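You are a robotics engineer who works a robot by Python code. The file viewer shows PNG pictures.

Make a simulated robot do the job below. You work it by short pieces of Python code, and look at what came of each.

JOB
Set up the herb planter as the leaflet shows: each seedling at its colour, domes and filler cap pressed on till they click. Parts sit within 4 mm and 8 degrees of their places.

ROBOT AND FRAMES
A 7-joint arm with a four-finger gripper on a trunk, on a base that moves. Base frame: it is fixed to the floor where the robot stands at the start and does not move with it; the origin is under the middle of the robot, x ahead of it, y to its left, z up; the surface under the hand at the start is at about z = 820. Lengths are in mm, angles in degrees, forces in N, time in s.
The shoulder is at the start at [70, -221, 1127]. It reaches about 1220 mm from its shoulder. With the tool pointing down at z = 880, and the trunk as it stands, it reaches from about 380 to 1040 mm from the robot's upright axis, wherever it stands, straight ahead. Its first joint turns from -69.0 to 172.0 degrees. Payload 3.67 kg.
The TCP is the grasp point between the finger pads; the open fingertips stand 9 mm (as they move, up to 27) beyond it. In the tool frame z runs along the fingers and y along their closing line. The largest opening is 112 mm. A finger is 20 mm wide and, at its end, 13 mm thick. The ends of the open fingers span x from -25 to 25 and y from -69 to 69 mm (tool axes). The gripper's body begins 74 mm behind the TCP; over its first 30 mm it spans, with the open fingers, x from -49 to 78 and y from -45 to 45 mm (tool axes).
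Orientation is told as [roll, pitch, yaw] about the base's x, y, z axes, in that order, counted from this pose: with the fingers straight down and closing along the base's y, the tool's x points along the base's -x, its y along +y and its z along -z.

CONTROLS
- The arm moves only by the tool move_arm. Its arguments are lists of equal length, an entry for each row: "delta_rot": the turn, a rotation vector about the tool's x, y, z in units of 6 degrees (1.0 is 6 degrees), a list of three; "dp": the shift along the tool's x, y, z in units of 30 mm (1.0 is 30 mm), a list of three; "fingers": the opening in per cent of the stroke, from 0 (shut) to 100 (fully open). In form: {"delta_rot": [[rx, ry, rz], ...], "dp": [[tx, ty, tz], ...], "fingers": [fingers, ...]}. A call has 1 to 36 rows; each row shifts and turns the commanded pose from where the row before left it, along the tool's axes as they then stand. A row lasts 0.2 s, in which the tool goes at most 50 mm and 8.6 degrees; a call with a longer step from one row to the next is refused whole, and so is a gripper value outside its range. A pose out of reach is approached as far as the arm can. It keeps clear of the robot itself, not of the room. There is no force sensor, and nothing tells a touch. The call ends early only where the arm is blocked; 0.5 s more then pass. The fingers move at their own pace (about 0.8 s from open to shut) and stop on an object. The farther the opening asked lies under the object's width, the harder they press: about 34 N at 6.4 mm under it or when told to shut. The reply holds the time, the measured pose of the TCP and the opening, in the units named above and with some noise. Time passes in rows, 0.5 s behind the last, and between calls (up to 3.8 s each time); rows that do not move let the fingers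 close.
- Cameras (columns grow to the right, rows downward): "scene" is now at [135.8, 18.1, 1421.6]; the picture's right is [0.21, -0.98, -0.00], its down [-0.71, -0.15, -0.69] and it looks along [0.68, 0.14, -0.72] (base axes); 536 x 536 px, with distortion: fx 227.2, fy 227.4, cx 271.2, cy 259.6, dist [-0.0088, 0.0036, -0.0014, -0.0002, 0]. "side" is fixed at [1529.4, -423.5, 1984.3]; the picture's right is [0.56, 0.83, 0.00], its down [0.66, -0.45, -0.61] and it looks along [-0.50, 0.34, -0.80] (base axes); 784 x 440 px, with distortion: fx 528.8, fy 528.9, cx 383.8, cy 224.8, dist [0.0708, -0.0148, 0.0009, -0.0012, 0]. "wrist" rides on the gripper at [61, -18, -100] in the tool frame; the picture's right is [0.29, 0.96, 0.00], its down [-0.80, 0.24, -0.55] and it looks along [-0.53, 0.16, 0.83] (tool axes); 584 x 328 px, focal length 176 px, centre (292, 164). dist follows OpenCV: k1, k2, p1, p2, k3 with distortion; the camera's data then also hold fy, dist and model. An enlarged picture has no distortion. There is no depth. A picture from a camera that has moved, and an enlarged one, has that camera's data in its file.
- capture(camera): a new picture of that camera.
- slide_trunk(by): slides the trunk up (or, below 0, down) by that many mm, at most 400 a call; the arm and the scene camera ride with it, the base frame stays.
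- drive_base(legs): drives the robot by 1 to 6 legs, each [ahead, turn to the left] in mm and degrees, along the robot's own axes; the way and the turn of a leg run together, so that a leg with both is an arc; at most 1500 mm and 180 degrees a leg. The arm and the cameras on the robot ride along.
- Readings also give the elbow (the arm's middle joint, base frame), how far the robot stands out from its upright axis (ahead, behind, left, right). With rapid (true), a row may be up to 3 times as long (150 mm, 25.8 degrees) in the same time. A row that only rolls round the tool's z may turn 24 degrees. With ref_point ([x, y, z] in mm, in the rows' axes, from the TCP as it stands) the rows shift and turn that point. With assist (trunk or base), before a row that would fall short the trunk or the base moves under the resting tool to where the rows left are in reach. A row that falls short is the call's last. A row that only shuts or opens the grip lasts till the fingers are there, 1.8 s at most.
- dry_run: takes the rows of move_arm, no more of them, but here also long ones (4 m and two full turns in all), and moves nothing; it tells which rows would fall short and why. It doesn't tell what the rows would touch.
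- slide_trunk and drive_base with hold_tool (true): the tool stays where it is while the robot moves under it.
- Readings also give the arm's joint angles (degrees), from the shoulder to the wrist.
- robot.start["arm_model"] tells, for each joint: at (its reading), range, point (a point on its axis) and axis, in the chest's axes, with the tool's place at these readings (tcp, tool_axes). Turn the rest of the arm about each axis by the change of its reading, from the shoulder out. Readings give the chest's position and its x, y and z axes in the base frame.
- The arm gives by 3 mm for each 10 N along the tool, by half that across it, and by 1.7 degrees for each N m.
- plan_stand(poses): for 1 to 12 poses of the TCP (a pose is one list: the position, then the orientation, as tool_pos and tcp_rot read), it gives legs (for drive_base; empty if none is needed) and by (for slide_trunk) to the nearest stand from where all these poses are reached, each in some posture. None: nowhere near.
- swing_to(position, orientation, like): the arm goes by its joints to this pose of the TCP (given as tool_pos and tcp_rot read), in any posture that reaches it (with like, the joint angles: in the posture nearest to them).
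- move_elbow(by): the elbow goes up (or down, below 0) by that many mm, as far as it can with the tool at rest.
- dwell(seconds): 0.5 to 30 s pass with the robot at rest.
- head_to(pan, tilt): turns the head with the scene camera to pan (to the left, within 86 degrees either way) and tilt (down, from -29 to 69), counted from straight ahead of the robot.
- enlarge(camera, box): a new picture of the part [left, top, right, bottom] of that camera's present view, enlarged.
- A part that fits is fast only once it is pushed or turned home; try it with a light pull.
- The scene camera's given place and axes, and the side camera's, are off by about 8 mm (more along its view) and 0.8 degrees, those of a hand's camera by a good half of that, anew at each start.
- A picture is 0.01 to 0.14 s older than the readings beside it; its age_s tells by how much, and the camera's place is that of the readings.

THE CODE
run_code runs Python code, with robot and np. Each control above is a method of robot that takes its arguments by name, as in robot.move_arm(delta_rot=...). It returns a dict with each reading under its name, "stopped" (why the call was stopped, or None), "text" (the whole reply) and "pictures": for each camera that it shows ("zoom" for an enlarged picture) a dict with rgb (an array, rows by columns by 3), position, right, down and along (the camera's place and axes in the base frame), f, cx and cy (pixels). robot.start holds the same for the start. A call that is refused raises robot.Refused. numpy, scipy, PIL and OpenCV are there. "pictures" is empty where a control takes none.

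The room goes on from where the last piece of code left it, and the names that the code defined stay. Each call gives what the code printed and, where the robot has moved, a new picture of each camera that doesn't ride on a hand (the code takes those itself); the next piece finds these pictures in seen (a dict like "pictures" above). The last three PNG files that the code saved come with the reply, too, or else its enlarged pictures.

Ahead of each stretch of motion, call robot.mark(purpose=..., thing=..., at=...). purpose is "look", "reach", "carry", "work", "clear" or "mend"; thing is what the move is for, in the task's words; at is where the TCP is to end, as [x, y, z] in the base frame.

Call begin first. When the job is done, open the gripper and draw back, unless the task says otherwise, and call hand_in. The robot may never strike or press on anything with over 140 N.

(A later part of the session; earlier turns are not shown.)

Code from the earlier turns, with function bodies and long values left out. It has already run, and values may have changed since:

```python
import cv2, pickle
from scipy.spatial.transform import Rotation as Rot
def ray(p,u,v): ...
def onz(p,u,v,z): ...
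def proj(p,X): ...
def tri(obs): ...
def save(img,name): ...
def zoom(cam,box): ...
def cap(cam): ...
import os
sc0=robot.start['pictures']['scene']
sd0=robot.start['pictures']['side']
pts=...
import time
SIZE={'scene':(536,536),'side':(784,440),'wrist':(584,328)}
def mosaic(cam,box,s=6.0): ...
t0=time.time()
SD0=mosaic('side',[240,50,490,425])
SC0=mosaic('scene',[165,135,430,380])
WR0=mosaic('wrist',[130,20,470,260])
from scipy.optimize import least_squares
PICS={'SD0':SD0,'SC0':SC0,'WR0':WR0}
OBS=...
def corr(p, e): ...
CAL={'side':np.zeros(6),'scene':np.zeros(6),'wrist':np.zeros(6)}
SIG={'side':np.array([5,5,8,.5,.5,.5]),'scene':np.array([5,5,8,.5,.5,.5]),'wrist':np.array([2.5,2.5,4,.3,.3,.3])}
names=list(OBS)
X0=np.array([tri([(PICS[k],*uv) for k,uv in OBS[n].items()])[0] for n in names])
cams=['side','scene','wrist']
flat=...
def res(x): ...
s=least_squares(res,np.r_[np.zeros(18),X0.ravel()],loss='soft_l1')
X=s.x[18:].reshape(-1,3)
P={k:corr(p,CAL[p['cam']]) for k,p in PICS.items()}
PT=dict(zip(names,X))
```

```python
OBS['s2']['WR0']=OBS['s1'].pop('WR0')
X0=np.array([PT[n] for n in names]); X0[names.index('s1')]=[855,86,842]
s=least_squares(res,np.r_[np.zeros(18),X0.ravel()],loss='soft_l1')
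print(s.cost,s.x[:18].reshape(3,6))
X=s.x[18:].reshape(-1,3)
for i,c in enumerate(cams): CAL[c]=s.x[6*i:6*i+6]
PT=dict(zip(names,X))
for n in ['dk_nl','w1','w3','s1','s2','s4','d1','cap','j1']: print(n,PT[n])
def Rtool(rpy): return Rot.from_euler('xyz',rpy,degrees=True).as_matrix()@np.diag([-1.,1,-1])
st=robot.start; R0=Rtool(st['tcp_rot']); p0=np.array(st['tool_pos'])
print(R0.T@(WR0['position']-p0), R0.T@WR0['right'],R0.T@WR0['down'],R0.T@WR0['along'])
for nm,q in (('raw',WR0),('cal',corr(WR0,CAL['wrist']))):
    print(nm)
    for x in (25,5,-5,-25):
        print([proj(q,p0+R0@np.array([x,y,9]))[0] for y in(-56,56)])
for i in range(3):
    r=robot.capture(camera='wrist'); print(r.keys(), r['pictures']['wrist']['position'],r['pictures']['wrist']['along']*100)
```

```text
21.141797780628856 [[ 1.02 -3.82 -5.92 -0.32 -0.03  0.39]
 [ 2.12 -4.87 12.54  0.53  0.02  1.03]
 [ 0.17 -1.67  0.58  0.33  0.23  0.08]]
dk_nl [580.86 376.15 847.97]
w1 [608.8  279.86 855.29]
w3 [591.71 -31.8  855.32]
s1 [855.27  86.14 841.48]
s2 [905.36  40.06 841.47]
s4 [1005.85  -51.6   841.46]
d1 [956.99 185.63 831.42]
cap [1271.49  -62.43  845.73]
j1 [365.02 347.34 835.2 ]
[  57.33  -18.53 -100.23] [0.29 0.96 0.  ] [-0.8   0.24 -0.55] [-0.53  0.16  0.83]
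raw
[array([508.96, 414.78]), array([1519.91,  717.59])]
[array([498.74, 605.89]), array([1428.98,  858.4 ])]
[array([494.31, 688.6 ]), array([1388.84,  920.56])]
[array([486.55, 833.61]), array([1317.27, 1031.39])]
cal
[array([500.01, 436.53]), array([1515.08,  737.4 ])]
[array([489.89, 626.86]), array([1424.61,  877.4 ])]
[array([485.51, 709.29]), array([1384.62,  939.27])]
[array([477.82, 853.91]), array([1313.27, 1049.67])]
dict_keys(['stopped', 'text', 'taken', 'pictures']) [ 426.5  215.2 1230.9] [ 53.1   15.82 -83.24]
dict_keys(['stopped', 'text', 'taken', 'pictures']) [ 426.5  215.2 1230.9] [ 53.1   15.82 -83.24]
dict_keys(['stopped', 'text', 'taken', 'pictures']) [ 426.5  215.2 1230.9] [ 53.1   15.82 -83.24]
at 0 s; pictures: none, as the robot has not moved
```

```python
A_T=np.radians(-39.2)
U=np.array([np.cos(A_T),np.sin(A_T),0]);V=np.array([-np.sin(A_T),np.cos(A_T),0]);Z=np.array([0,0,1.])
def uv(X): X=np.array(X,float); return np.array([X@U,X@V,X[2]])
def xy(u,v,z): return u*U+v*V+z*Z
def C(p): return corr(p,CAL[p['cam']])
sd,sc,wr=C(SD0),C(SC0),C(WR0)
def T(**k):
    X,e=tri([(C(PICS[n]),*a) for n,a in k.items()]); return X,uv(X),np.round(e,1)
print('tank top FL',T(SD0=(1119,957),SC0=(647,497),WR0=(598,1193)))
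print('tank top NL',T(SD0=(820,927),SC0=(778,601),WR0=(383,1013)))
print('tank top FR',T(SD0=(1038,1654),SC0=(1012,338)))
print('tank bot NL',T(SC0=(773,680),WR0=(449,923)))
print('table FL',T(SD0=(1412,506),SC0=(48,710),WR0=(1398,963)))
print('table NL',T(SD0=(402,450),SC0=(557,1412)))
print('float tip',T(SD0=(950,673),SC0=(523.5,666),WR0=(738,931)))
print('handle',T(SD0=(1302,654),SC0=(301,607),WR0=(1083,1080)))
for n in PT: print(n,uv(PT[n]))
z1=zoom('scene',[345,100,415,170]); z2=zoom('side',[370,370,500,440])
```

```text
tank top FL (array([869.09, 163.27, 893.72]), array([570.31, 675.82, 893.72]), array([0.5, 0.3, 0.7]))
tank top NL (array([779.53,  65.33, 893.52]), array([562.8 , 543.31, 893.52]), array([0.3, 0.9, 0.8]))
tank top FR (array([1119.51,  -66.88,  893.47]), array([909.83, 655.74, 893.47]), array([1.3, 1.3]))
tank bot NL (array([780.41,  65.48, 828.47]), array([563.4 , 543.98, 828.47]), array([0., 0.]))
table FL (array([674.63, 510.08, 825.04]), array([200.41, 821.67, 825.04]), array([0.6, 1.1, 1. ]))
table NL (array([330.59,  97.05, 822.24]), array([194.85, 284.15, 822.24]), array([0.3, 0.3]))
float tip (array([690.38, 199.85, 898.47]), array([408.69, 591.21, 898.47]), array([0.1, 0.3, 0.3]))
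handle (array([753.82, 366.82, 866.84]), array([352.33, 760.7 , 866.84]), array([0.9, 3.4, 4.1]))
dk_nl [212.39 658.61 847.97]
dk_fl [211.76 778.39 847.94]
dk_fr [541.06 778.88 847.91]
dk_nr [540.98 659.44 847.98]
hs [514.53 691.06 848.02]
hf [514.43 746.93 848.03]
lg [248.4  674.98 847.99]
lp [316.34 675.03 847.97]
ly [384.23 674.98 848.01]
lb [452.39 675.25 848.04]
w1 [294.91 601.66 855.29]
w2 [363.22 602.05 855.32]
w3 [478.64 349.34 855.32]
pb1 [154.03 603.23 839.47]
pb2 [152.08 312.48 839.38]
j1 [ 63.35 499.87 835.2 ]
j2 [ 56.17 518.55 835.2 ]
j3 [ 22.53 510.46 835.2 ]
j4 [  8.19 538.13 835.19]
j5 [-11.83 543.95 835.19]
j6 [ 66.92 457.55 835.17]
j7 [ 79.6  418.33 835.18]
j8 [ 50.44 463.89 835.23]
s1 [608.34 607.31 841.48]
s2 [676.29 603.26 841.47]
s3 [744.13 599.91 841.51]
s4 [812.09 595.74 841.46]
d1 [624.29 748.7  831.42]
d2 [770.62 762.41 831.43]
d3 [937.63 749.91 831.42]
cap [1024.79  755.23  845.73]
lf1 [ 650.09  447.9  1091.07]
lf2 [1070.07  454.97 1091.  ]
at 0 s; pictures: 071_zoom.png, 072_zoom.png
```

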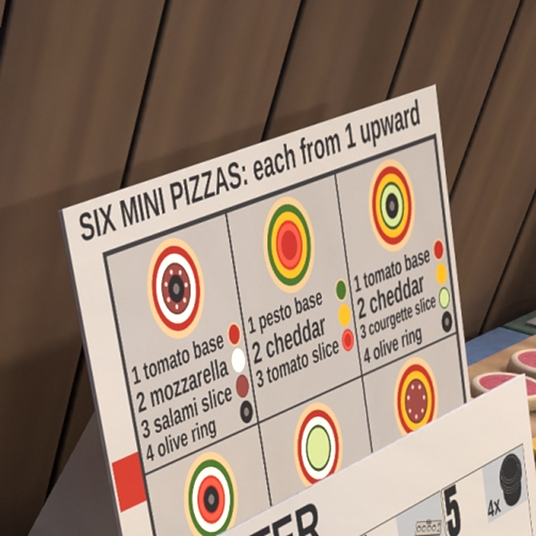

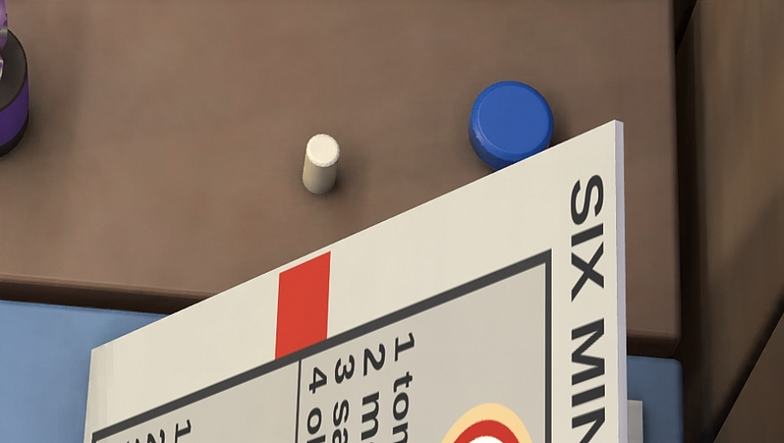

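```python
z1['cam']='scene';z2['cam']='side'
X,e=tri([(C(z1),64,208),(C(z2),616,121)]);print('nb leaflet',uv(X),e)
def bearing(p,a):
    d=ray(p,*a); return uv(p['position'])[:2],uv(d)[:2]
def inter(a,b):
    t=np.linalg.solve(np.stack([a[1],-b[1]],1),b[0]-a[0]);return a[0]+t[0]*a[1]
for s_,w_ in [((172,620),(1290,1230)),((345,330),(972,1300)),((565,250),(735,1350)),((742,200),(563,1355))]:
    print(inter(bearing(sc,s_),bearing(wr,w_)))
yaw=-42.4
poses=[list(xy(*p))+[0,0,yaw] for p in [(1025,755,860),(1046,690,860),(1032,562,880),(250,420,880),(345,350,880),(376,770,880),(480,349,860),(608,607,860),(938,750,900)]]
print(robot.plan_stand(poses=poses))
r=robot.dry_run(delta_rot=[[0,0,7]],dp=[[-4,1.5,7]],fingers=[30]);print(r)
```

```text
nb leaflet [1116.09  759.31 1092.79] [0.544017382655008, 0.5440173826548804]
[285.13 798.05]
[438.01 798.92]
[631.61 837.5 ]
[796.65 836.24]
{'stopped': None, 'text': 'legs: [[0.0, -31.0], [437.3, 0.0], [0.0, 61.0]]\nby: 100.0', 'legs': [[0.0, -31.0], [437.3, 0.0], [0.0, 61.0]], 'by': 100.0, 'pictures': {}}
{'stopped': None, 'text': 'every row is in reach', 'every row is in reach': '', 'pictures': {}}
at 0 s; pictures: scene, side
```

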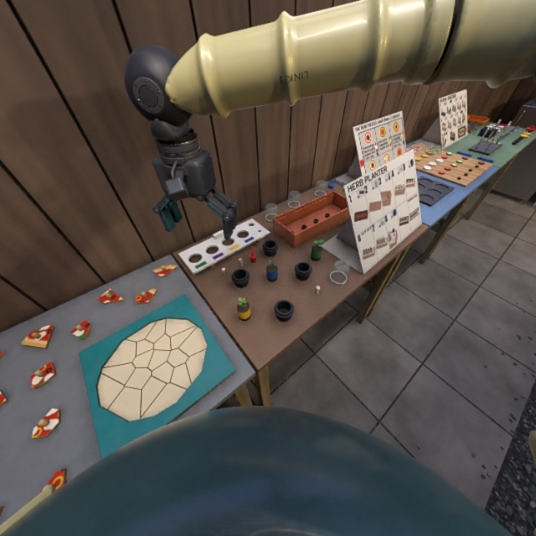

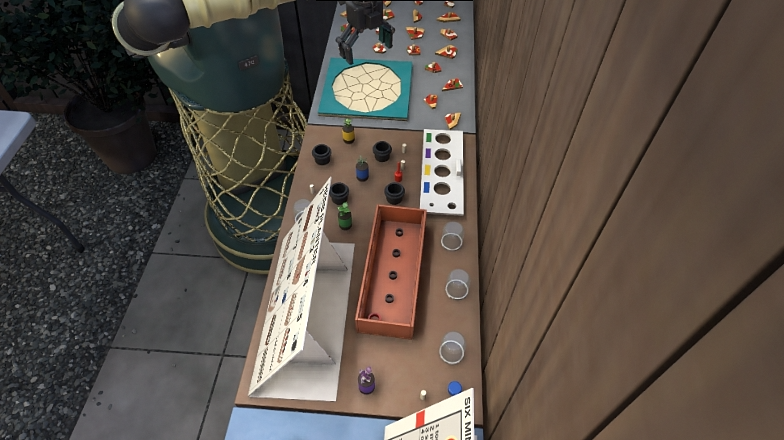

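```python
from scipy.ndimage import map_coordinates, gaussian_filter1d
def samp(p,X):
    q=proj(p,X.reshape(-1,3)); im=p['rgb']
    out=np.stack([map_coordinates(im[...,k].astype(np.float32) if False else im[...,k],[q[:,1],q[:,0]],order=1,output=np.float32,mode='constant') for k in range(3)],-1)
    return out.reshape(X.shape[:-1]+(3,))
def rect(p,c,half=25,s=8,ax=None,gamma=1.0):
    # top view on the plane through c; right=+u, up=+v
    a,b=ax if ax is not None else (U,V)
    hx,hy=(half,half) if np.isscalar(half) else half
    gx=np.arange(-hx*s,hx*s)/s;gy=np.arange(-hy*s,hy*s)/s
    X=np.array(c)+gx[None,:,None]*a-gy[:,None,None]*b
    im=samp(p,X)
    return (255*(im/255)**gamma).astype(np.uint8)
def edgepts(p,c,r,w=1.5,sign=0,arc=(0,360),n=72,thr=3,nrm=None):
    th=np.radians(np.linspace(arc[0],arc[1],n,endpoint=False))
    a,b=U,V
    if nrm is not None:
        a=U-nrm*(U@nrm);a/=np.linalg.norm(a);b=np.cross(nrm,a)
    D=np.cos(th)[:,None]*a+np.sin(th)[:,None]*b
    rr=r+np.arange(-w-.6,w+.61,0.05)
    im=samp(p,np.array(c)+D[:,None,:]*rr[None,:,None])
    g=gaussian_filter1d(im,4,axis=1,order=1)*20
    m=np.linalg.norm(g,axis=2)/1.732 if sign==0 else sign*g.mean(2)
    m=m[:,12:-12];rr=rr[12:-12]
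    k=m.argmax(1);ok=(m.max(1)>thr)&(k>0)&(k<len(rr)-1)
    X=np.array(c)+D*rr[k][:,None]
    return X[ok]
def fitc(p,c,r,fixr=False,w=1.5,it=3,**k):
    c=np.array(c,float)
    for i in range(it):
        E=edgepts(p,c,r,w=w if i==0 else max(0.7,w/(1+i)),**k)
        if len(E)<6: return c,r,99,0
        f=lambda x:np.linalg.norm(E[:,:2]-x[:2],axis=1)-(r if fixr else x[2])
        s=least_squares(f,[c[0],c[1],r],loss='cauchy',f_scale=0.2)
        c[:2]=s.x[:2]; r=r if fixr else s.x[2]
    return c,r,float(np.median(abs(s.fun))),len(E)
def drawc(img,p,c,r,col=(0,255,0),off=(0,0),k=1,n=48,nrm=None):
    th=np.linspace(0,2*np.pi,n,endpoint=False);a,b=U,V
    if nrm is not None:
        a=U-nrm*(U@nrm);a/=np.linalg.norm(a);b=np.cross(nrm,a)
    for q in proj(p,np.array(c)+r*(np.cos(th)[:,None]*a+np.sin(th)[:,None]*b)):
        cv2.circle(img,(int(round(((q[0]-off[0]+.5)*k-.5)*8)),int(round(((q[1]-off[1]+.5)*k-.5)*8))),8,col,-1,cv2.LINE_AA,3)
def view(p,X,half=60,k=3,circ=(),gamma=1.0,pts=()):
    q=proj(p,X)[0];x0,y0=int(q[0]-half),int(q[1]-half)
    im=cv2.warpAffine(p['rgb'],np.array([[k,0,(-x0+.5)*k-.5],[0,k,(-y0+.5)*k-.5]],float),(int(2*half*k),int(2*half*k)),flags=cv2.INTER_CUBIC)
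    im=np.ascontiguousarray((255*(im/255.)**gamma).astype(np.uint8))
    for c in circ: drawc(im,p,c[0],c[1],off=(x0,y0),k=k,n=c[2] if len(c)>2 else 32)
    for P_ in pts:
        q=proj(p,P_)[0];cv2.circle(im,(int((q[0]-x0+.5)*k),int((q[1]-y0+.5)*k)),2,(255,0,255),-1)
    return im
for n in ['s1','s2','s3','s4']:
    a=fitc(sd,PT[n],6.5,arc=(90,270),fixr=False,thr=2); b=fitc(sd,PT[n],10.5,arc=(80,280))
    print(n,uv(a[0]),a[1:],uv(b[0]),b[1:])
save(np.hstack([rect(sd,PT['s4'],16,12,gamma=.6),rect(sd,PT['s1'],16,12,gamma=.6),rect(sd,PT['w3'],16,12),rect(wr,PT['w3'],16,12)]),'a.png')
```

```text
s1 [608.57 607.08 841.48] (np.float64(6.732621818583555), 0.049206714675075425, 72) [608.56 607.1  841.48] (np.float64(10.456070236011493), 0.05015430595440229, 72)
s2 [676.58 603.25 841.47] (np.float64(6.730198649861549), 0.04774604837085583, 72) [676.64 603.25 841.47] (np.float64(10.487679015672791), 0.04742921121447363, 72)
s3 [744.45 599.41 841.51] (np.float64(6.68745074166587), 0.04651452722759286, 72) [744.49 599.42 841.51] (np.float64(10.455248859495745), 0.04870896679403103, 72)
s4 [812.48 595.58 841.46] (np.float64(6.7276458435382285), 0.016846451161063314, 72) [812.55 595.6  841.46] (np.float64(10.500691500205924), 0.04553264985741112, 72)
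at 0 s; pictures: a.png
```

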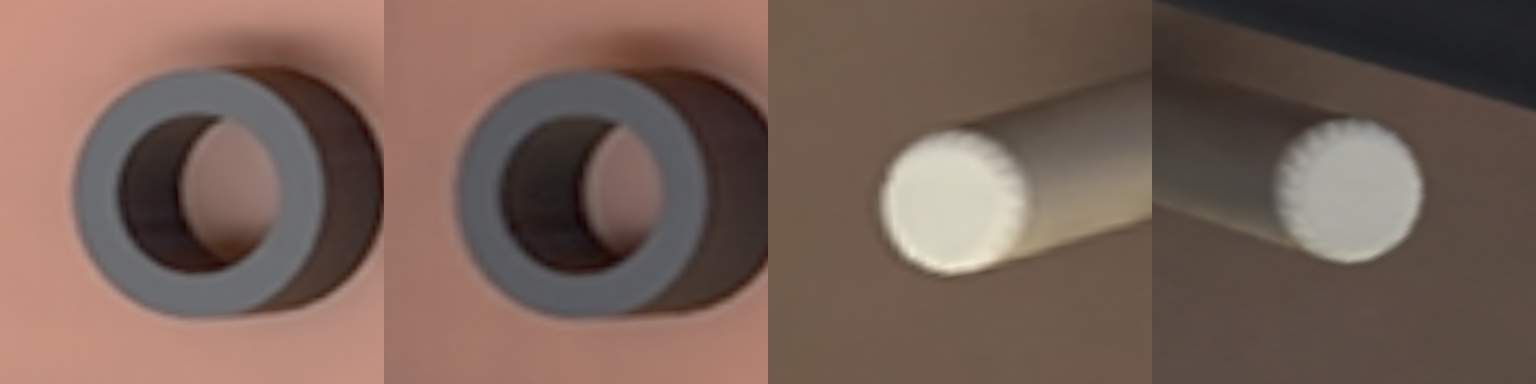

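```python
ZT=825.3
print('potA top',T(SD0=(488,595),SC0=(716,1028),WR0=(394,245)))
print('potB top',T(SD0=(852,577),SC0=(453,836),WR0=(838,672)))
print('potC top',T(SD0=(593,830),SC0=(830,792)))
print('potD top',T(SD0=(927,830),SC0=(632,657),WR0=(611,957)))
print('yel top',T(SD0=(647,471),SC0=(471,1031),WR0=(776,284)))
print('blue top',T(SD0=(730,695),SC0=(643,800),WR0=(558,704)))
print('green top',T(SD0=(625,992),SC0=(911,679)))
def G(p,X,half=70,k=3,gamma=.6,**kw): return view(p,X,half,k,gamma=gamma,**kw)
pa=T(SD0=(488,595),SC0=(716,1028),WR0=(394,245))[0]; ye=T(SD0=(647,471),SC0=(471,1031),WR0=(776,284))[0]
fl=T(SD0=(950,673),SC0=(523.5,666),WR0=(738,931))[0]
r1=np.hstack([G(sc,pa-15*Z,80,2.5),G(sc,ye-5*Z,80,2.5),G(sc,fl-35*Z,80,2.5),G(sc,PT['cap']-10*Z,25,8)])
r2=np.hstack([G(sd,pa-15*Z,80,2.5),G(sd,ye-5*Z,80,2.5),G(sd,fl-35*Z,80,2.5),G(sc,PT['d1']+25*Z,80,2.5)])
save(np.vstack([r1,r2]),'a.png')
```

```text
potA top (array([493.59,  58.55, 869.55]), array([345.5 , 357.33, 869.55]), array([1.4, 1.4, 1.9]))
potB top (array([586.25, 213.78, 868.52]), array([319.2 , 536.2 , 868.52]), array([1. , 0.6, 0.4]))
potC top (array([654.46,  21.14, 868.75]), array([493.81, 430.02, 868.75]), array([0.7, 0.7]))
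potD top (array([743.08, 148.71, 868.6 ]), array([481.86, 584.89, 868.6 ]), array([0.9, 1. , 0.6]))
yel top (array([468.84, 168.69, 874.34]), array([256.71, 427.04, 874.34]), array([0.2, 0.2, 0.2]))
blue top (array([624.31, 118.11, 875.18]), array([409.16, 486.11, 875.18]), array([0.1, 0.3, 0.4]))
green top (array([747.5 , -17.62, 873.27]), array([590.41, 458.78, 873.27]), array([0.6, 0.6]))
at 0 s; pictures: a.png
```

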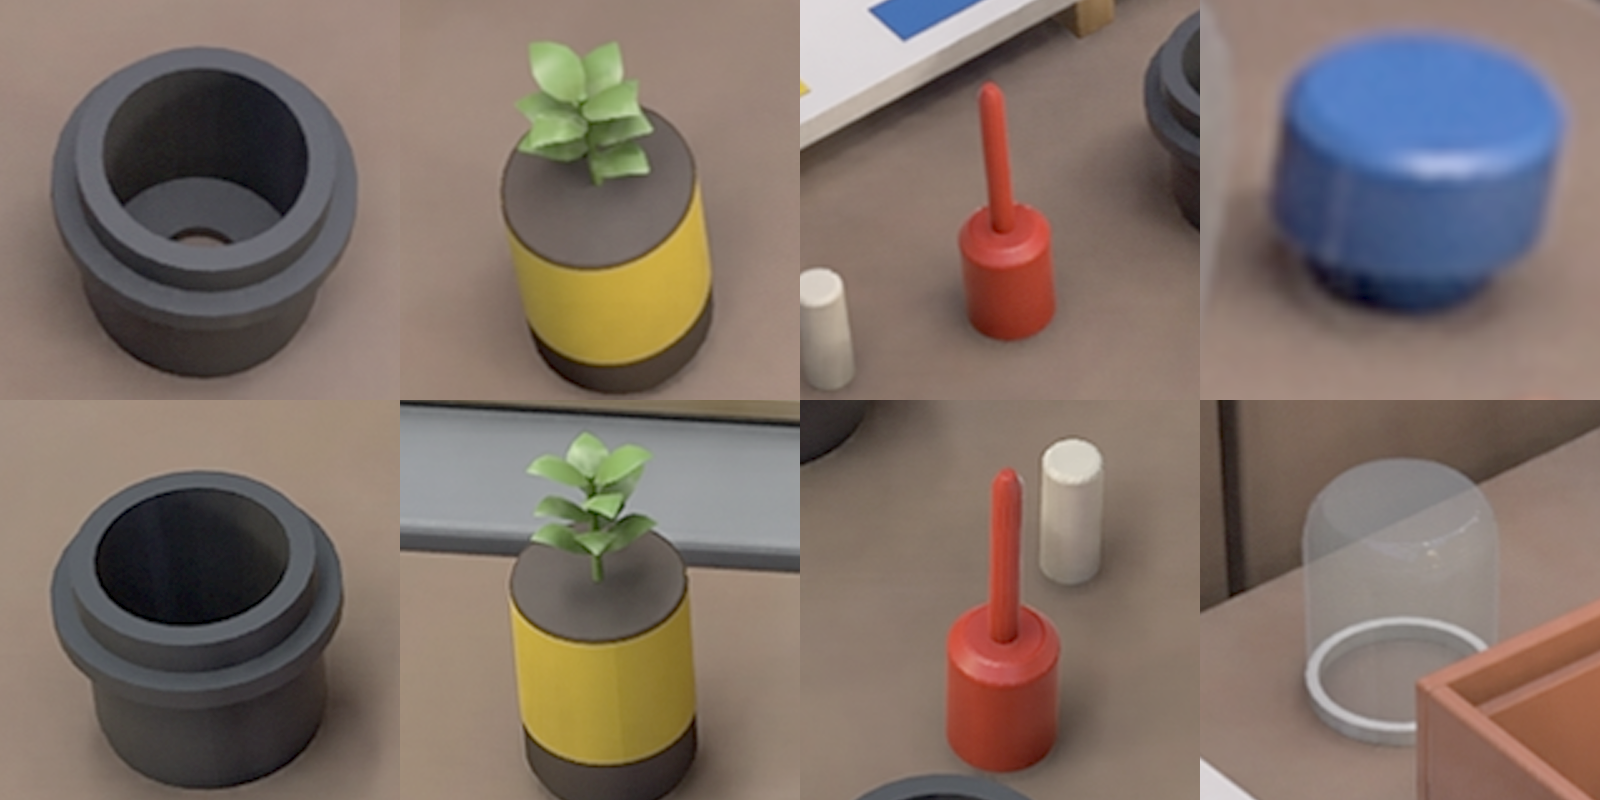

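```python
def mfit(ps,c,r,w=1.5,it=4,fixr=False,fixz=False,arcs=None,fixxy=False,**k):
    c=np.array(c,float)
    for i in range(it):
        Es=[]
        for j,p in enumerate(ps):
            kk=dict(k)
            if arcs and arcs[j] is not None: kk['arc']=arcs[j]
            Es.append((np.array(p['position']),edgepts(p,c,r,w=w if i==0 else max(.7,w/(1+i)),**kk)))
        def f(x):
            o=[];zz=c[2] if fixz else x[2];cc=c[:2] if fixxy else x[:2]
            for O,E in Es:
                if len(E)==0: continue
                Q=O+(E-O)*((zz-O[2])/(E[:,2]-O[2]))[:,None]
                o.append(np.linalg.norm(Q[:,:2]-cc,axis=1)-(r if fixr else x[3]))
            return np.concatenate(o)
        s=least_squares(f,[*c,r],loss='cauchy',f_scale=.2)
        if not fixxy: c[:2]=s.x[:2]
        if not fixz: c[2]=s.x[2]
        if not fixr: r=s.x[3]
    return c,round(float(r),2),round(float(np.median(abs(s.fun))),2),[len(E) for _,E in Es]
def pr(n,a): print(n,uv(a[0]),a[1:])
POT={}
for n,c in dict(A=(345.5,357.3),B=(319.2,536.2),C=(493.8,430),D=(481.9,584.9)).items():
    ps=[sd,sc,wr] if n!='C' else [sd,sc]
    a=mfit(ps,xy(*c,868.8),19.3,w=2,thr=2);pr('pot in'+n,a);POT[n]=a[0]
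c=POT['B']
pr('collar',mfit([sd,sc,wr],c,24,thr=1.5))
pr('flange',mfit([sd,sc,wr],c-8*Z,28.5,w=2,thr=1.5))
SEED={}
for n,c in dict(yellow=(256.7,427),blue=(409.2,486.1),green=(590.4,458.8)).items():
    a=mfit([sd,sc,wr] if n!='green' else [sd,sc],xy(*c,874.5),18,w=2,thr=2);pr(n,a);SEED[n]=a[0]
for n,X in dict(h1=(248.4,719),h2=(316.3,719),h3=(384.2,719),h4=(452.4,719)).items():
    pr(n,mfit([sd,sc,wr],xy(*X,848),23.5,w=2,thr=3))
pr('hs',mfit([sd,sc,wr],PT['hs'],6));pr('hf',mfit([sd,sc,wr],PT['hf'],11))
for n in('d1','d2','d3'):
    pr(n+'out',mfit([sd,sc],PT[n],27.5,w=1.2,sign=-1));pr(n+'in',mfit([sd,sc],PT[n],24.5,w=1.2,sign=1))
c=POT['B']
def cyl(c,L): return [(np.array([c[0],c[1],ZT+h]),r) for h,r in L]
potm=[(43.5,19.3),(43.5,24),(35.5,28.5),(31.5,28.5),(0,22.5),(3,7.5)]
seedm=[(49,18),(0,16),(12,18)]
flm=[(0,10.5),(27,10.5),(30,8),(73,3)]
domem=[(6,27.7),(6,24.5),(0,27.7),(55,27.7),(65,20)]
capm=[(20.5,16),(7,16),(0,10.5)]
rows=[]
for p in (sd,sc):
    rows.append(np.hstack([G(p,POT['B']-15*Z,80,2.5,circ=cyl(POT['B'],potm)),G(p,SEED['blue']-15*Z,80,2.5,circ=cyl(SEED['blue'],seedm)),G(p,fl-35*Z,80,2.5,circ=cyl(fl,flm)),G(p,PT['d2']+25*Z,100,2,circ=cyl(PT['d2'],domem))]))
save(np.vstack(rows),'a.png')
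```

```text
pot inA [346.79 357.94 869.02] (19.3, 0.15, [43, 72, 72])
pot inB [319.91 536.63 869.25] (19.3, 0.1, [72, 72, 72])
pot inC [494.69 429.69 869.16] (19.29, 0.13, [52, 72])
pot inD [482.46 585.09 869.36] (19.28, 0.1, [72, 68, 72])
collar [319.93 536.62 869.21] (24.21, 0.16, [69, 67, 61])
flange [319.9  536.59 861.27] (28.89, 0.16, [53, 53, 69])
yellow [257.1  427.32 875.26] (18.11, 0.16, [61, 64, 71])
blue [409.35 486.04 875.48] (18.22, 0.23, [66, 56, 54])
green [589.95 457.83 876.19] (18.25, 0.12, [62, 51])
h1 [248.62 718.67 848.23] (24.25, 0.15, [71, 68, 72])
h2 [316.55 718.71 848.29] (24.25, 0.15, [72, 66, 72])
h3 [384.48 718.75 848.35] (24.25, 0.15, [72, 61, 72])
h4 [452.47 718.82 848.39] (24.25, 0.1, [72, 66, 72])
hs [514.4  690.84 848.48] (6.37, 0.14, [72, 69, 72])
hf [514.46 746.82 848.58] (11.82, 0.15, [72, 71, 72])
d1out [624.15 748.62 832.39] (28.22, 0.11, [72, 50])
d1in [624.13 748.56 832.47] (24.95, 0.09, [72, 50])
d2out [770.23 762.02 832.64] (28.21, 0.11, [72, 66])
d2in [770.25 761.95 832.8 ] (24.94, 0.1, [72, 72])
d3out [937.38 749.24 832.8 ] (28.16, 0.1, [72, 45])
d3in [937.37 749.23 833.  ] (24.98, 0.1, [72, 56])
at 0 s; pictures: a.png
```

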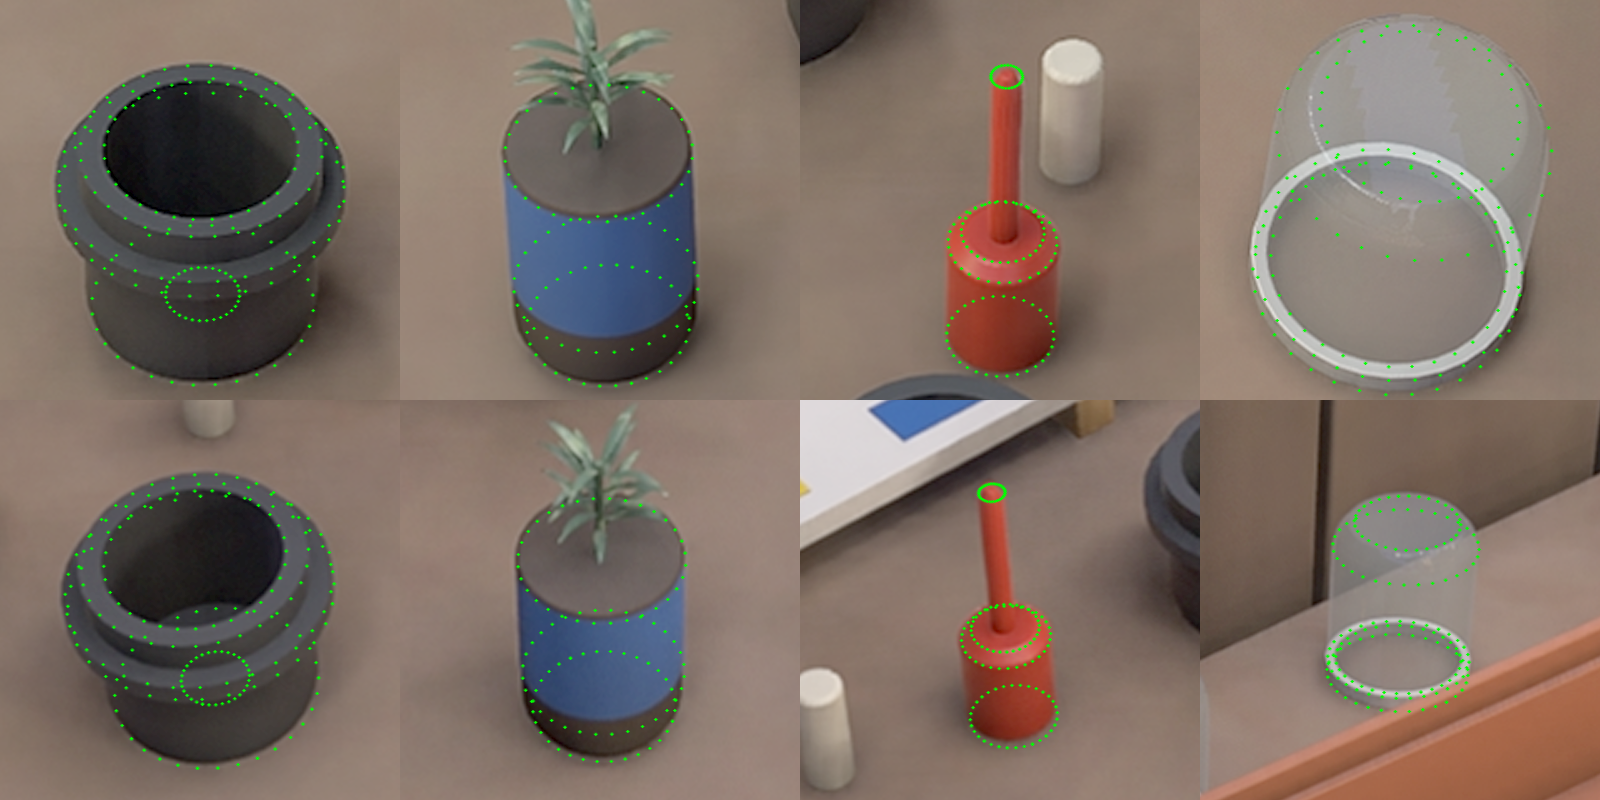

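```python
AM=robot.start['arm_model']
JP=np.array(AM['point']);JA=np.array(AM['axis']);JA/=np.linalg.norm(JA,axis=1)[:,None];Q0=np.array(AM['at']);RNG=np.array(AM['range'])
def fk(q,cp=np.zeros(3),cR=np.eye(3)):
    R=cR.copy();t=np.array(cp,float);pts=[];axs=[]
    for i in range(7):
        pts.append(R@JP[i]+t);axs.append(R@JA[i])
        Ri=Rot.from_rotvec(JA[i]*np.radians(q[i]-Q0[i])).as_matrix()
        t=t+R@(JP[i]-Ri@JP[i]);R=R@Ri
    return R@np.array(AM['tcp'])+t,R@np.array(AM['tool_axes']).T,np.array(pts),np.array(axs)
def ik(q,p,Rt,cp,cR,n=60):
    q=np.array(q,float)
    for i in range(n):
        p_,R_,pts,axs=fk(q,cp,cR)
        e=np.r_[p-p_,300*Rot.from_matrix(Rt@R_.T).as_rotvec()]
        if np.linalg.norm(e)<.05:break
        if np.linalg.norm(e)>40:e*=40/np.linalg.norm(e)
        J=np.vstack([np.cross(axs,p_-pts).T,300*axs.T])
        q+=np.degrees(J.T@np.linalg.solve(J@J.T+100*np.eye(6),e));q=np.clip(q,RNG[:,0],RNG[:,1])
    return q,np.linalg.norm(e)
def segd(a,b,c,d):
    t=np.linspace(0,1,40)[:,None];A=a+(b-a)*t;B=c+(d-c)*t
    return np.linalg.norm(A[:,None]-B[None],axis=2).min()
LF=(xy(650,450,1092),xy(1070,457,1092))
def Ry(yaw): return Rtool([0,0,yaw])
def test(us,vs,hd,tr,yaw=-42.4):
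    cp=xy(us,vs,1127+tr);cR=Rot.from_euler('z',hd,degrees=True).as_matrix();q=Q0.copy()
    for n,p in dict(w1=(310,602,865),s1=(623,607,875),w3=(494,349,865),s3=(759,600,875),w4=(1061,690,865),s4=(827,596,875),ring=(880,560,910),deck=(376,765,875),potA=(347,358,880),yel=(257,427,880),pur=(1032,562,880),d4=(550,330,890),d3=(937,749,890),cap=(1025,755,860)).items():
        q,e=ik(q,xy(*p),Ry(yaw),cp,cR);_,_,pts,_=fk(q,cp,cR)
        print(n,q.round(0),round(e,1),'elbow',uv(pts[3]).round(0),'clr',round(segd(pts[3],pts[5],*LF)))
test(370,-10,32,130)
```

```text
w1 [107.  -8.  53.  99. 105.  50. -10.] 0.0 elbow [ 666.  485. 1389.] clr 231
s1 [112.  20.  42. 109. 101.  47. -30.] 0.0 elbow [ 901.  381. 1418.] clr 131
w3 [113.  10.  43. 139.  71.  46.  22.] 0.0 elbow [ 822.  424. 1430.] clr 137
s3 [116.  28.  33. 107. 106.  44. -45.] 0.0 elbow [ 957.  322. 1436.] clr 117
w4 [105.  38.  39.  71. 119.  57. -87.] 0.0 elbow [1024.  280. 1336.] clr 117
s4 [116.  33.  32. 104. 107.  45. -53.] 0.0 elbow [ 991.  287. 1427.] clr 107
ring [122.  40.  29. 107. 107.  48. -58.] 0.0 elbow [1025.  225. 1445.] clr 101
deck [104.  -8.  50.  77. 118.  54. -35.] 0.0 elbow [ 670.  491. 1361.] clr 236
potA [129. -20.  46. 132.  88.  24.  31.] 0.0 elbow [ 533.  416. 1542.] clr 294
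yel [124. -22.  51. 118. 106.  32.  13.] 0.0 elbow [ 521.  437. 1504.] clr 335
pur [121.  43.  21.  94. 117.  46. -80.] 0.0 elbow [1043.  206. 1426.] clr 78
d4 [122.  11.  34. 144.  68.  37.  22.] 3.4 elbow [ 824.  387. 1503.] clr 146
d3 [108.  27.  35.  73. 125.  54. -80.] 0.0 elbow [ 958.  347. 1375.] clr 177
cap [102.  29.  37.  62. 127.  57. -90.] 0.0 elbow [ 974.  343. 1326.] clr 144
at 0 s; pictures: none, as the robot has not moved
```

```python
def show(r):
    print({k:r[k] for k in ('t','tool_pos','tcp_rot','width','joint angles','stopped') if k in r}); 
    print('uv',uv(r['tool_pos']),'elbow',uv(r['elbow']),'base',r['robot x, y, heading'],'chest',r['chest position'])
robot.mark(purpose='reach',thing='first wick',at=[float(a) for a in xy(310,602,870)])
r=robot.slide_trunk(by=190); show(r)
r=robot.drive_base(legs=[[0,-41],[370,0],[0,73]]); show(r); print(r['text'])
LAST=r
```

```text
{'t': 2.9, 'tool_pos': [484.7, 232.6, 1320.3], 'tcp_rot': [0.1, -0.1, 0.0], 'width': 112.1, 'joint angles': [123.0, 6.5, 86.0, 106.8, 121.7, 81.1, -83.4], 'stopped': None}
uv [ 228.61  486.6  1320.3 ] elbow [ 548.29  131.02 1596.4 ] base [-1.4, -2.9, 0.1] chest [0.1, -0.2, 1316.4]
{'t': 10.6, 'tool_pos': [552.2, 214.2, 1321.2], 'tcp_rot': [0.0, 0.0, 33.3], 'width': 112.1, 'joint angles': [123.0, 6.5, 86.0, 106.7, 121.7, 81.2, -83.5], 'stopped': None}
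uv [ 292.54  515.   1321.2 ] elbow [ 753.4  394.7 1601.5] base [273.4, -248.0, 33.4] chest [274.5, -246.6, 1315.9]
t: 10.6
tool_pos: [552.2, 214.2, 1321.2]
tcp_rot: [0.0, 0.0, 33.3]
width: 112.1
joint angles: [123.0, 6.5, 86.0, 106.7, 121.7, 81.2, -83.5]
elbow: [833.3, -170.3, 1601.5]
trunk travel left (down, up): [-764.0, 76.0]
robot x, y, heading: [273.4, -248.0, 33.4]
stands out: [594.0, 280.0, 311.0, 317.0]
chest position: [274.5, -246.6, 1315.9]
chest axes: [[0.8353, 0.5498, -0.0002], [-0.5498, 0.8353, 0.0006], [0.0005, -0.0003, 1.0]]
head pan, tilt: [12.1, 46.3]
at 11 s; pictures: scene, side
```

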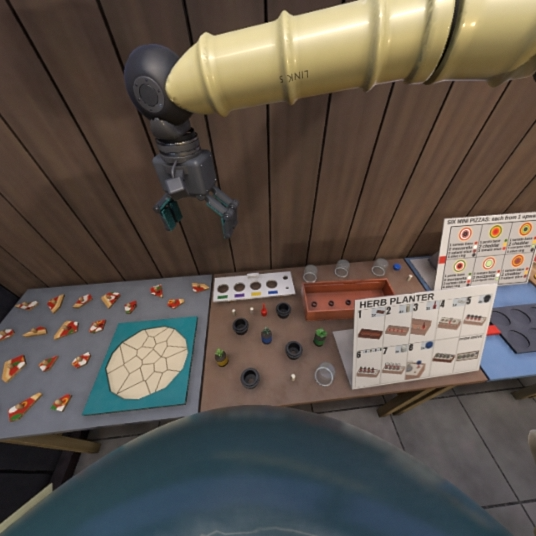

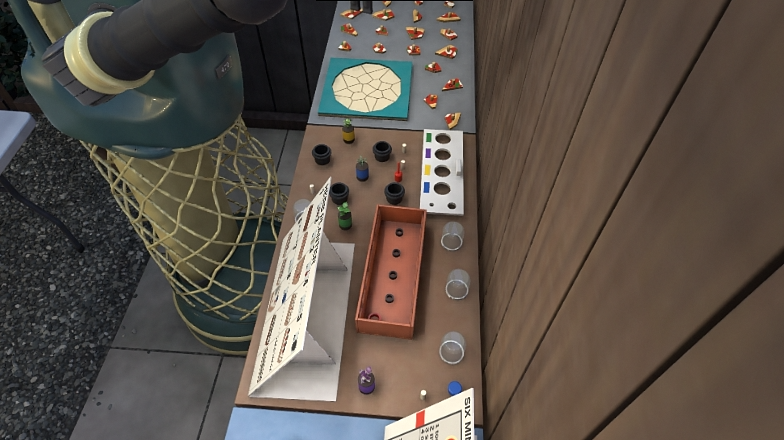

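```python
SC1=mosaic('scene',[195,245,430,405]); WR1=mosaic('wrist',[130,60,470,260])
SC1['rd']=WR1['rd']=LAST
PICS['SC1']=SC1;PICS['WR1']=WR1
save(SC1['rgb'],'a.png'); print(SC1['rgb'].shape,WR1['rgb'].shape)
R1=Rtool(LAST['tcp_rot']);print(R1.T@(WR1['position']-LAST['tool_pos']),R1.T@WR1['along']*100,R0.T@WR0['along']*100)
for k in ('SC1','WR1'):
    p=C(PICS[k])
    for n in 'ABD': a=fitc(p,POT[n],19.3,w=4,thr=2,fixr=True);print(k,n,uv(a[0])-uv(POT[n]),a[1:])
```

```text
(960, 1408, 3) (1199, 2039, 3)
[ 60.91 -19.33 -99.6 ] [-52.96  16.17  83.26] [-52.95  15.67  83.36]
SC1 A [-0.91  1.1   0.  ] (19.3, 0.06565432810642946, 72)
SC1 B [-1.    1.73  0.  ] (19.3, 0.07773285765701843, 71)
SC1 D [-1.06  1.39  0.  ] (19.3, 0.10836082545754167, 69)
WR1 A [0. 0. 0.] (19.3, 99, 0)
WR1 B [-1.26 -1.42  0.  ] (19.3, 0.08209425689474692, 72)
WR1 D [-1.77 -1.28  0.  ] (19.3, 0.06804074284903905, 72)
at 11 s; pictures: a.png
```

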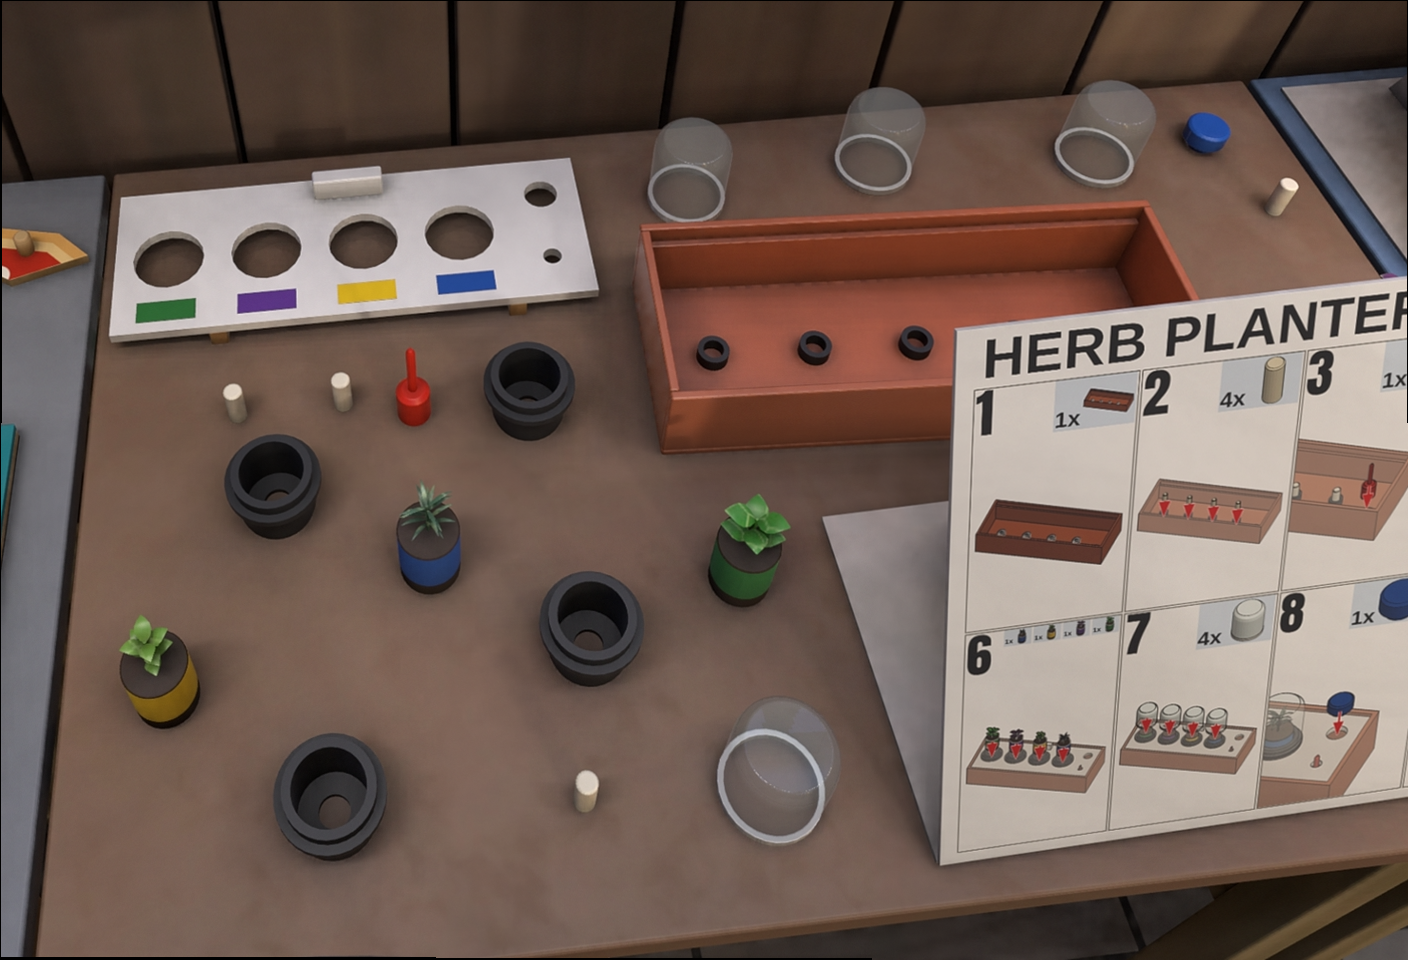

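```python
def fkr(r):
    cR=np.array(r['chest axes']).T
    return fk(r['joint angles'],np.array(r['chest position']),cR)
for r,W in ((robot.start,WR0),(LAST,WR1)):
    p_,R_,_,_=fkr(r); print(p_,r['tool_pos'],R_.T@(W['position']-p_),100*R_.T@W['along'],100*R_.T@W['right'])
r=robot.capture(camera='wrist');print(r['text'],r['taken'],{k:v for k,v in r['pictures']['wrist'].items() if k!='rgb'})
print(WR1['position'],WR1['along'])
print(os.listdir('pics')[-6:])
save(WR1['rgb'],'a.png')
```

```text
[ 485.15  233.84 1132.04] [484.0, 233.9, 1130.8] [ 58.49 -18.69 -98.94] [-52.97  15.87  83.31] [28.94 95.72  0.16]
[ 550.81  215.17 1321.8 ] [552.2, 214.2, 1321.2] [ 60.33 -20.75 -99.  ] [-52.99  16.04  83.26] [28.89 95.73 -0.05]
taken  {'position': array([ 511.9,  164.6, 1420.8]), 'right': array([-0.77,  0.64,  0.  ]), 'down': array([0.53, 0.64, 0.55]), 'along': array([ 0.35,  0.43, -0.83]), 'f': 175.7, 'cx': 292.0, 'cy': 164.0, 'age_s': 0.123}
[ 511.9  164.6 1420.8] [ 0.35  0.43 -0.83]
['001_scene.json', '011_wrist.json', '000_side.png', '086_zoom.png', '031_zoom.png', '070_wrist.png']
at 11 s; pictures: none, as the robot has not moved
```

```python
ZT=827.5
# circle landmarks: name -> [centre, r, group, fit options]
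CIR={}
for n in 'ABCD': CIR['pot'+n]=[POT[n].copy(),19.3,'pot',dict(thr=2)]
for n in SEED: CIR[n]=[np.r_[SEED[n][:2],875.5],18.15,'seed',dict(thr=2)]
CIR['purple']=[onz(sd,756,1972,875.5),18.15,'seed',dict(thr=2)]
for i,u_ in enumerate((248.6,316.55,384.5,452.5)): CIR['h%d'%(i+1)]=[xy(u_,718.7,848.3),24.25,'deck',{}]
CIR['hs']=[xy(514.4,690.8,848.3),6.37,'deck',{}];CIR['hf']=[xy(514.4,746.8,848.3),11.8,'deck',{}]
for n,c in dict(d1=(624.15,748.6),d2=(770.2,762),d3=(937.4,749.2)).items(): CIR[n]=[xy(*c,832.6),24.95,'dome',dict(sign=1)]
CIR['d4']=[onz(C(SC1),772,786,832.6),24.95,'dome',dict(sign=1)]
for n,c in dict(s1=(608.56,607.1),s2=(676.6,603.25),s3=(744.5,599.4),s4=(812.5,595.6)).items(): CIR[n]=[xy(*c,841.5),6.73,'sock',dict(thr=1.5)]
VIS={'SD0':'potA potB potD yellow blue green purple h1 h2 h3 h4 hs hf d1 d2 d3 s1 s2 s3 s4',
'SC0':'potA potB potC potD yellow blue green h1 h2 h4 hs hf d2 d4 s2 s3 s4',
'WR0':'potA potB potD yellow blue h1 h2 h3 h4 hs hf d1 s2',
'SC1':'potA potB potC potD yellow blue h1 h2 h3 h4 hs hf d1 d2 d3 d4 s1 s2 s3',
'WR1':'potB potD h1 h2 h3 h4 hs hf'}
EP={k:np.zeros(6) for k in PICS}
def C(p):
    q=corr(p,CAL[p['cam']])
    return corr(q,p['e']) if 'e' in p else q
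COBS={}
def observe(k,lst,w=3,verbose=False):
    p=C(PICS[k])
    for n in lst.split():
        c,r,g,o=CIR[n]
        a=fitc(p,c,r,w=w,fixr=True,**o); a=fitc(p,a[0],r,w=.8,**o)
        if verbose: print(k,n,(uv(a[0])-uv(c))[:2],np.round(a[1:],2))
        if a[2]<.2 and abs(a[1]-r)<.6 and a[3]>30: COBS.setdefault(n,{})[k]=proj(p,a[0])[0]
        else: print('skip',k,n,np.round(a[1:],2))
for k in VIS: observe(k,VIS[k],w=2.5)
PN=[n for n in OBS if n[0] in 'jl' and not n.startswith('lf')]
def BA(verbose=True):
    ks=list(PICS);cn=list(COBS);gs=sorted({CIR[n][2] for n in cn})
    x0=np.r_[np.concatenate([CAL[c] for c in cams]),np.concatenate([PICS[k].get('e',np.zeros(6)) for k in ks]),
             np.concatenate([CIR[n][0][:2] for n in cn]),[np.mean([CIR[n][0][2] for n in cn if CIR[n][2]==g]) for g in gs],np.concatenate([PT[n] for n in PN])]
    def un(x):
        i=18;e={c:x[6*j:6*j+6] for j,c in enumerate(cams)}
        ep={k:x[i+6*j:i+6*j+6] for j,k in enumerate(ks)};i+=6*len(ks)
        XY=x[i:i+2*len(cn)].reshape(-1,2);i+=2*len(cn);zg=dict(zip(gs,x[i:i+len(gs)]));i+=len(gs)
        return e,ep,{n:np.r_[XY[j],zg[CIR[n][2]]] for j,n in enumerate(cn)},dict(zip(PN,x[i:].reshape(-1,3)))
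    def f(x):
        e,ep,cc,pp=un(x);r=[(e[c]-PRI.get(c,0))/SIG[c] for c in cams]
        for k in ks:
            p=PICS[k];q=corr(corr(p,e[p['cam']]),ep[k])
            sg=np.array([1,1,1,.12,.12,.12])*(0.01 if p['cam']=='side' else 1)
            r.append(ep[k]/sg)
            ns=[n for n in cn if k in COBS[n]]
            if ns:r.append(((proj(q,np.array([cc[n] for n in ns]))-np.array([COBS[n][k] for n in ns]))/.4).ravel())
            ns=[n for n in PN if k in OBS[n]]
            if ns:r.append(((proj(q,np.array([pp[n] for n in ns]))-np.array([OBS[n][k] for n in ns]))/.8).ravel())
        zz=np.array([pp[n][2] for n in PN if n[0]=='j']);r.append((zz-zz.mean())/.2)
        hs=[cc['h%d'%i] for i in (1,4)];r.append([(np.linalg.norm(hs[0]-hs[1])-204)/.3])
        return np.concatenate(r)
    s=least_squares(f,x0,loss='soft_l1',f_scale=2,x_scale='jac')
    e,ep,cc,pp=un(s.x)
    for c in cams:CAL[c]=e[c].copy()
    for k in ks:PICS[k]['e']=ep[k].copy()
    for n in cn:CIR[n][0]=cc[n]
    PT.update(pp)
    if verbose:
        print('cost',s.cost,len(s.fun),CAL)
        for k in ks: print(k,ep[k])
        print({g:round(float([cc[n][2] for n in cn if CIR[n][2]==g][0]),2) for g in gs})
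PRI={}
BA()
for k in VIS: observe(k,VIS[k],w=1)
BA()
for n in CIR: print(n,uv(CIR[n][0]),list(COBS.get(n,{})))
```

```text
cost 19.290656311972345 269 {'side': array([ 0.93,  0.94, -3.95, -0.14, -0.07,  0.39]), 'scene': array([ 3.37, -5.93, 10.89,  0.33,  0.  ,  0.97]), 'wrist': array([-0.21, -0.88, -0.24,  0.43,  0.17,  0.09])}
SD0 [ 0.  0. -0. -0. -0.  0.]
SC0 [ 0.27 -0.32  0.12  0.02 -0.01  0.05]
WR0 [-0.08 -0.54 -0.32  0.08  0.07 -0.01]
SC1 [-0.14  0.11  0.02 -0.    0.01 -0.01]
WR1 [ 0.05  0.39  0.31 -0.02 -0.04  0.03]
{'deck': 848.0, 'dome': 831.83, 'pot': 869.08, 'seed': 875.48, 'sock': 841.85}
cost 16.70518940604563 269 {'side': array([ 0.73,  0.44, -3.94, -0.16, -0.08,  0.39]), 'scene': array([ 3.66, -6.  , 10.67,  0.31,  0.  ,  0.95]), 'wrist': array([-0.3 , -1.04, -0.21,  0.44,  0.15,  0.07])}
SD0 [ 0.  0. -0. -0. -0.  0.]
SC0 [ 0.2  -0.29  0.08  0.02  0.    0.04]
WR0 [-0.11 -0.54 -0.3   0.07  0.05 -0.02]
SC1 [-0.06  0.08  0.06 -0.01 -0.   -0.  ]
WR1 [ 0.06  0.37  0.29 -0.01 -0.03  0.03]
{'deck': 847.84, 'dome': 831.79, 'pot': 868.95, 'seed': 875.21, 'sock': 841.87}
potA [347.11 355.88 868.95] ['SD0', 'SC0', 'WR0', 'SC1']
potB [319.92 535.03 868.95] ['SD0', 'SC0', 'WR0', 'SC1', 'WR1']
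potC [495.23 427.8  868.95] ['SC0', 'SC1']
potD [482.57 583.5  868.95] ['SD0', 'SC0', 'WR0', 'SC1', 'WR1']
yellow [257.09 425.51 875.21] ['SD0', 'SC0', 'WR0', 'SC1']
blue [409.55 484.41 875.21] ['SD0', 'SC0', 'WR0', 'SC1']
green [589.83 456.48 875.21] ['SD0', 'SC0']
purple [1033.14  560.62  875.21] ['SD0']
h1 [248.33 717.06 847.84] ['SD0', 'SC0', 'WR0', 'SC1', 'WR1']
h2 [316.33 717.08 847.84] ['SD0', 'SC0', 'WR0', 'SC1', 'WR1']
h3 [384.34 717.13 847.84] ['SD0', 'WR0', 'SC1', 'WR1']
h4 [452.33 717.16 847.84] ['SD0', 'SC0', 'WR0', 'SC1', 'WR1']
hs [514.37 689.21 847.84] ['SD0', 'SC0', 'WR0', 'SC1', 'WR1']
hf [514.34 745.17 847.84] ['SD0', 'SC0', 'WR0', 'SC1', 'WR1']
d1 [624.12 746.92 831.79] ['SD0', 'WR0', 'SC1']
d2 [770.16 760.29 831.79] ['SD0', 'SC0', 'SC1']
d3 [937.18 747.72 831.79] ['SD0', 'SC1']
d4 [578.38 343.14 831.79] ['SC0', 'SC1']
s1 [609.36 605.7  841.87] ['SD0', 'SC1']
s2 [677.34 601.93 841.87] ['SD0', 'SC0', 'WR0', 'SC1']
s3 [745.23 598.13 841.87] ['SD0', 'SC0', 'SC1']
s4 [813.17 594.37 841.87] ['SD0', 'SC0']
at 11 s; pictures: none, as the robot has not moved
```

```python
def crop(p,cx,cy,half=50,k=4,gamma=.6,grid=10):
    x0,y0=int(cx-half),int(cy-half)
    im=cv2.warpAffine(p['rgb'],np.array([[k,0,(-x0+.5)*k-.5],[0,k,(-y0+.5)*k-.5]],float),(int(2*half*k),int(2*half*k)),flags=cv2.INTER_CUBIC)
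    im=np.ascontiguousarray((255*(im/255.)**gamma).astype(np.uint8));return im
cs=[(465,470),(460,668),(455,750),(450,900),(1542,788),(1444,920),(1403,987),(1327,1097)]
ims=[crop(WR0,*c) for c in cs]
save(np.vstack([np.hstack(ims[:4]),np.hstack(ims[4:])]),'a.png')
```

```text
at 11 s; pictures: a.png
```

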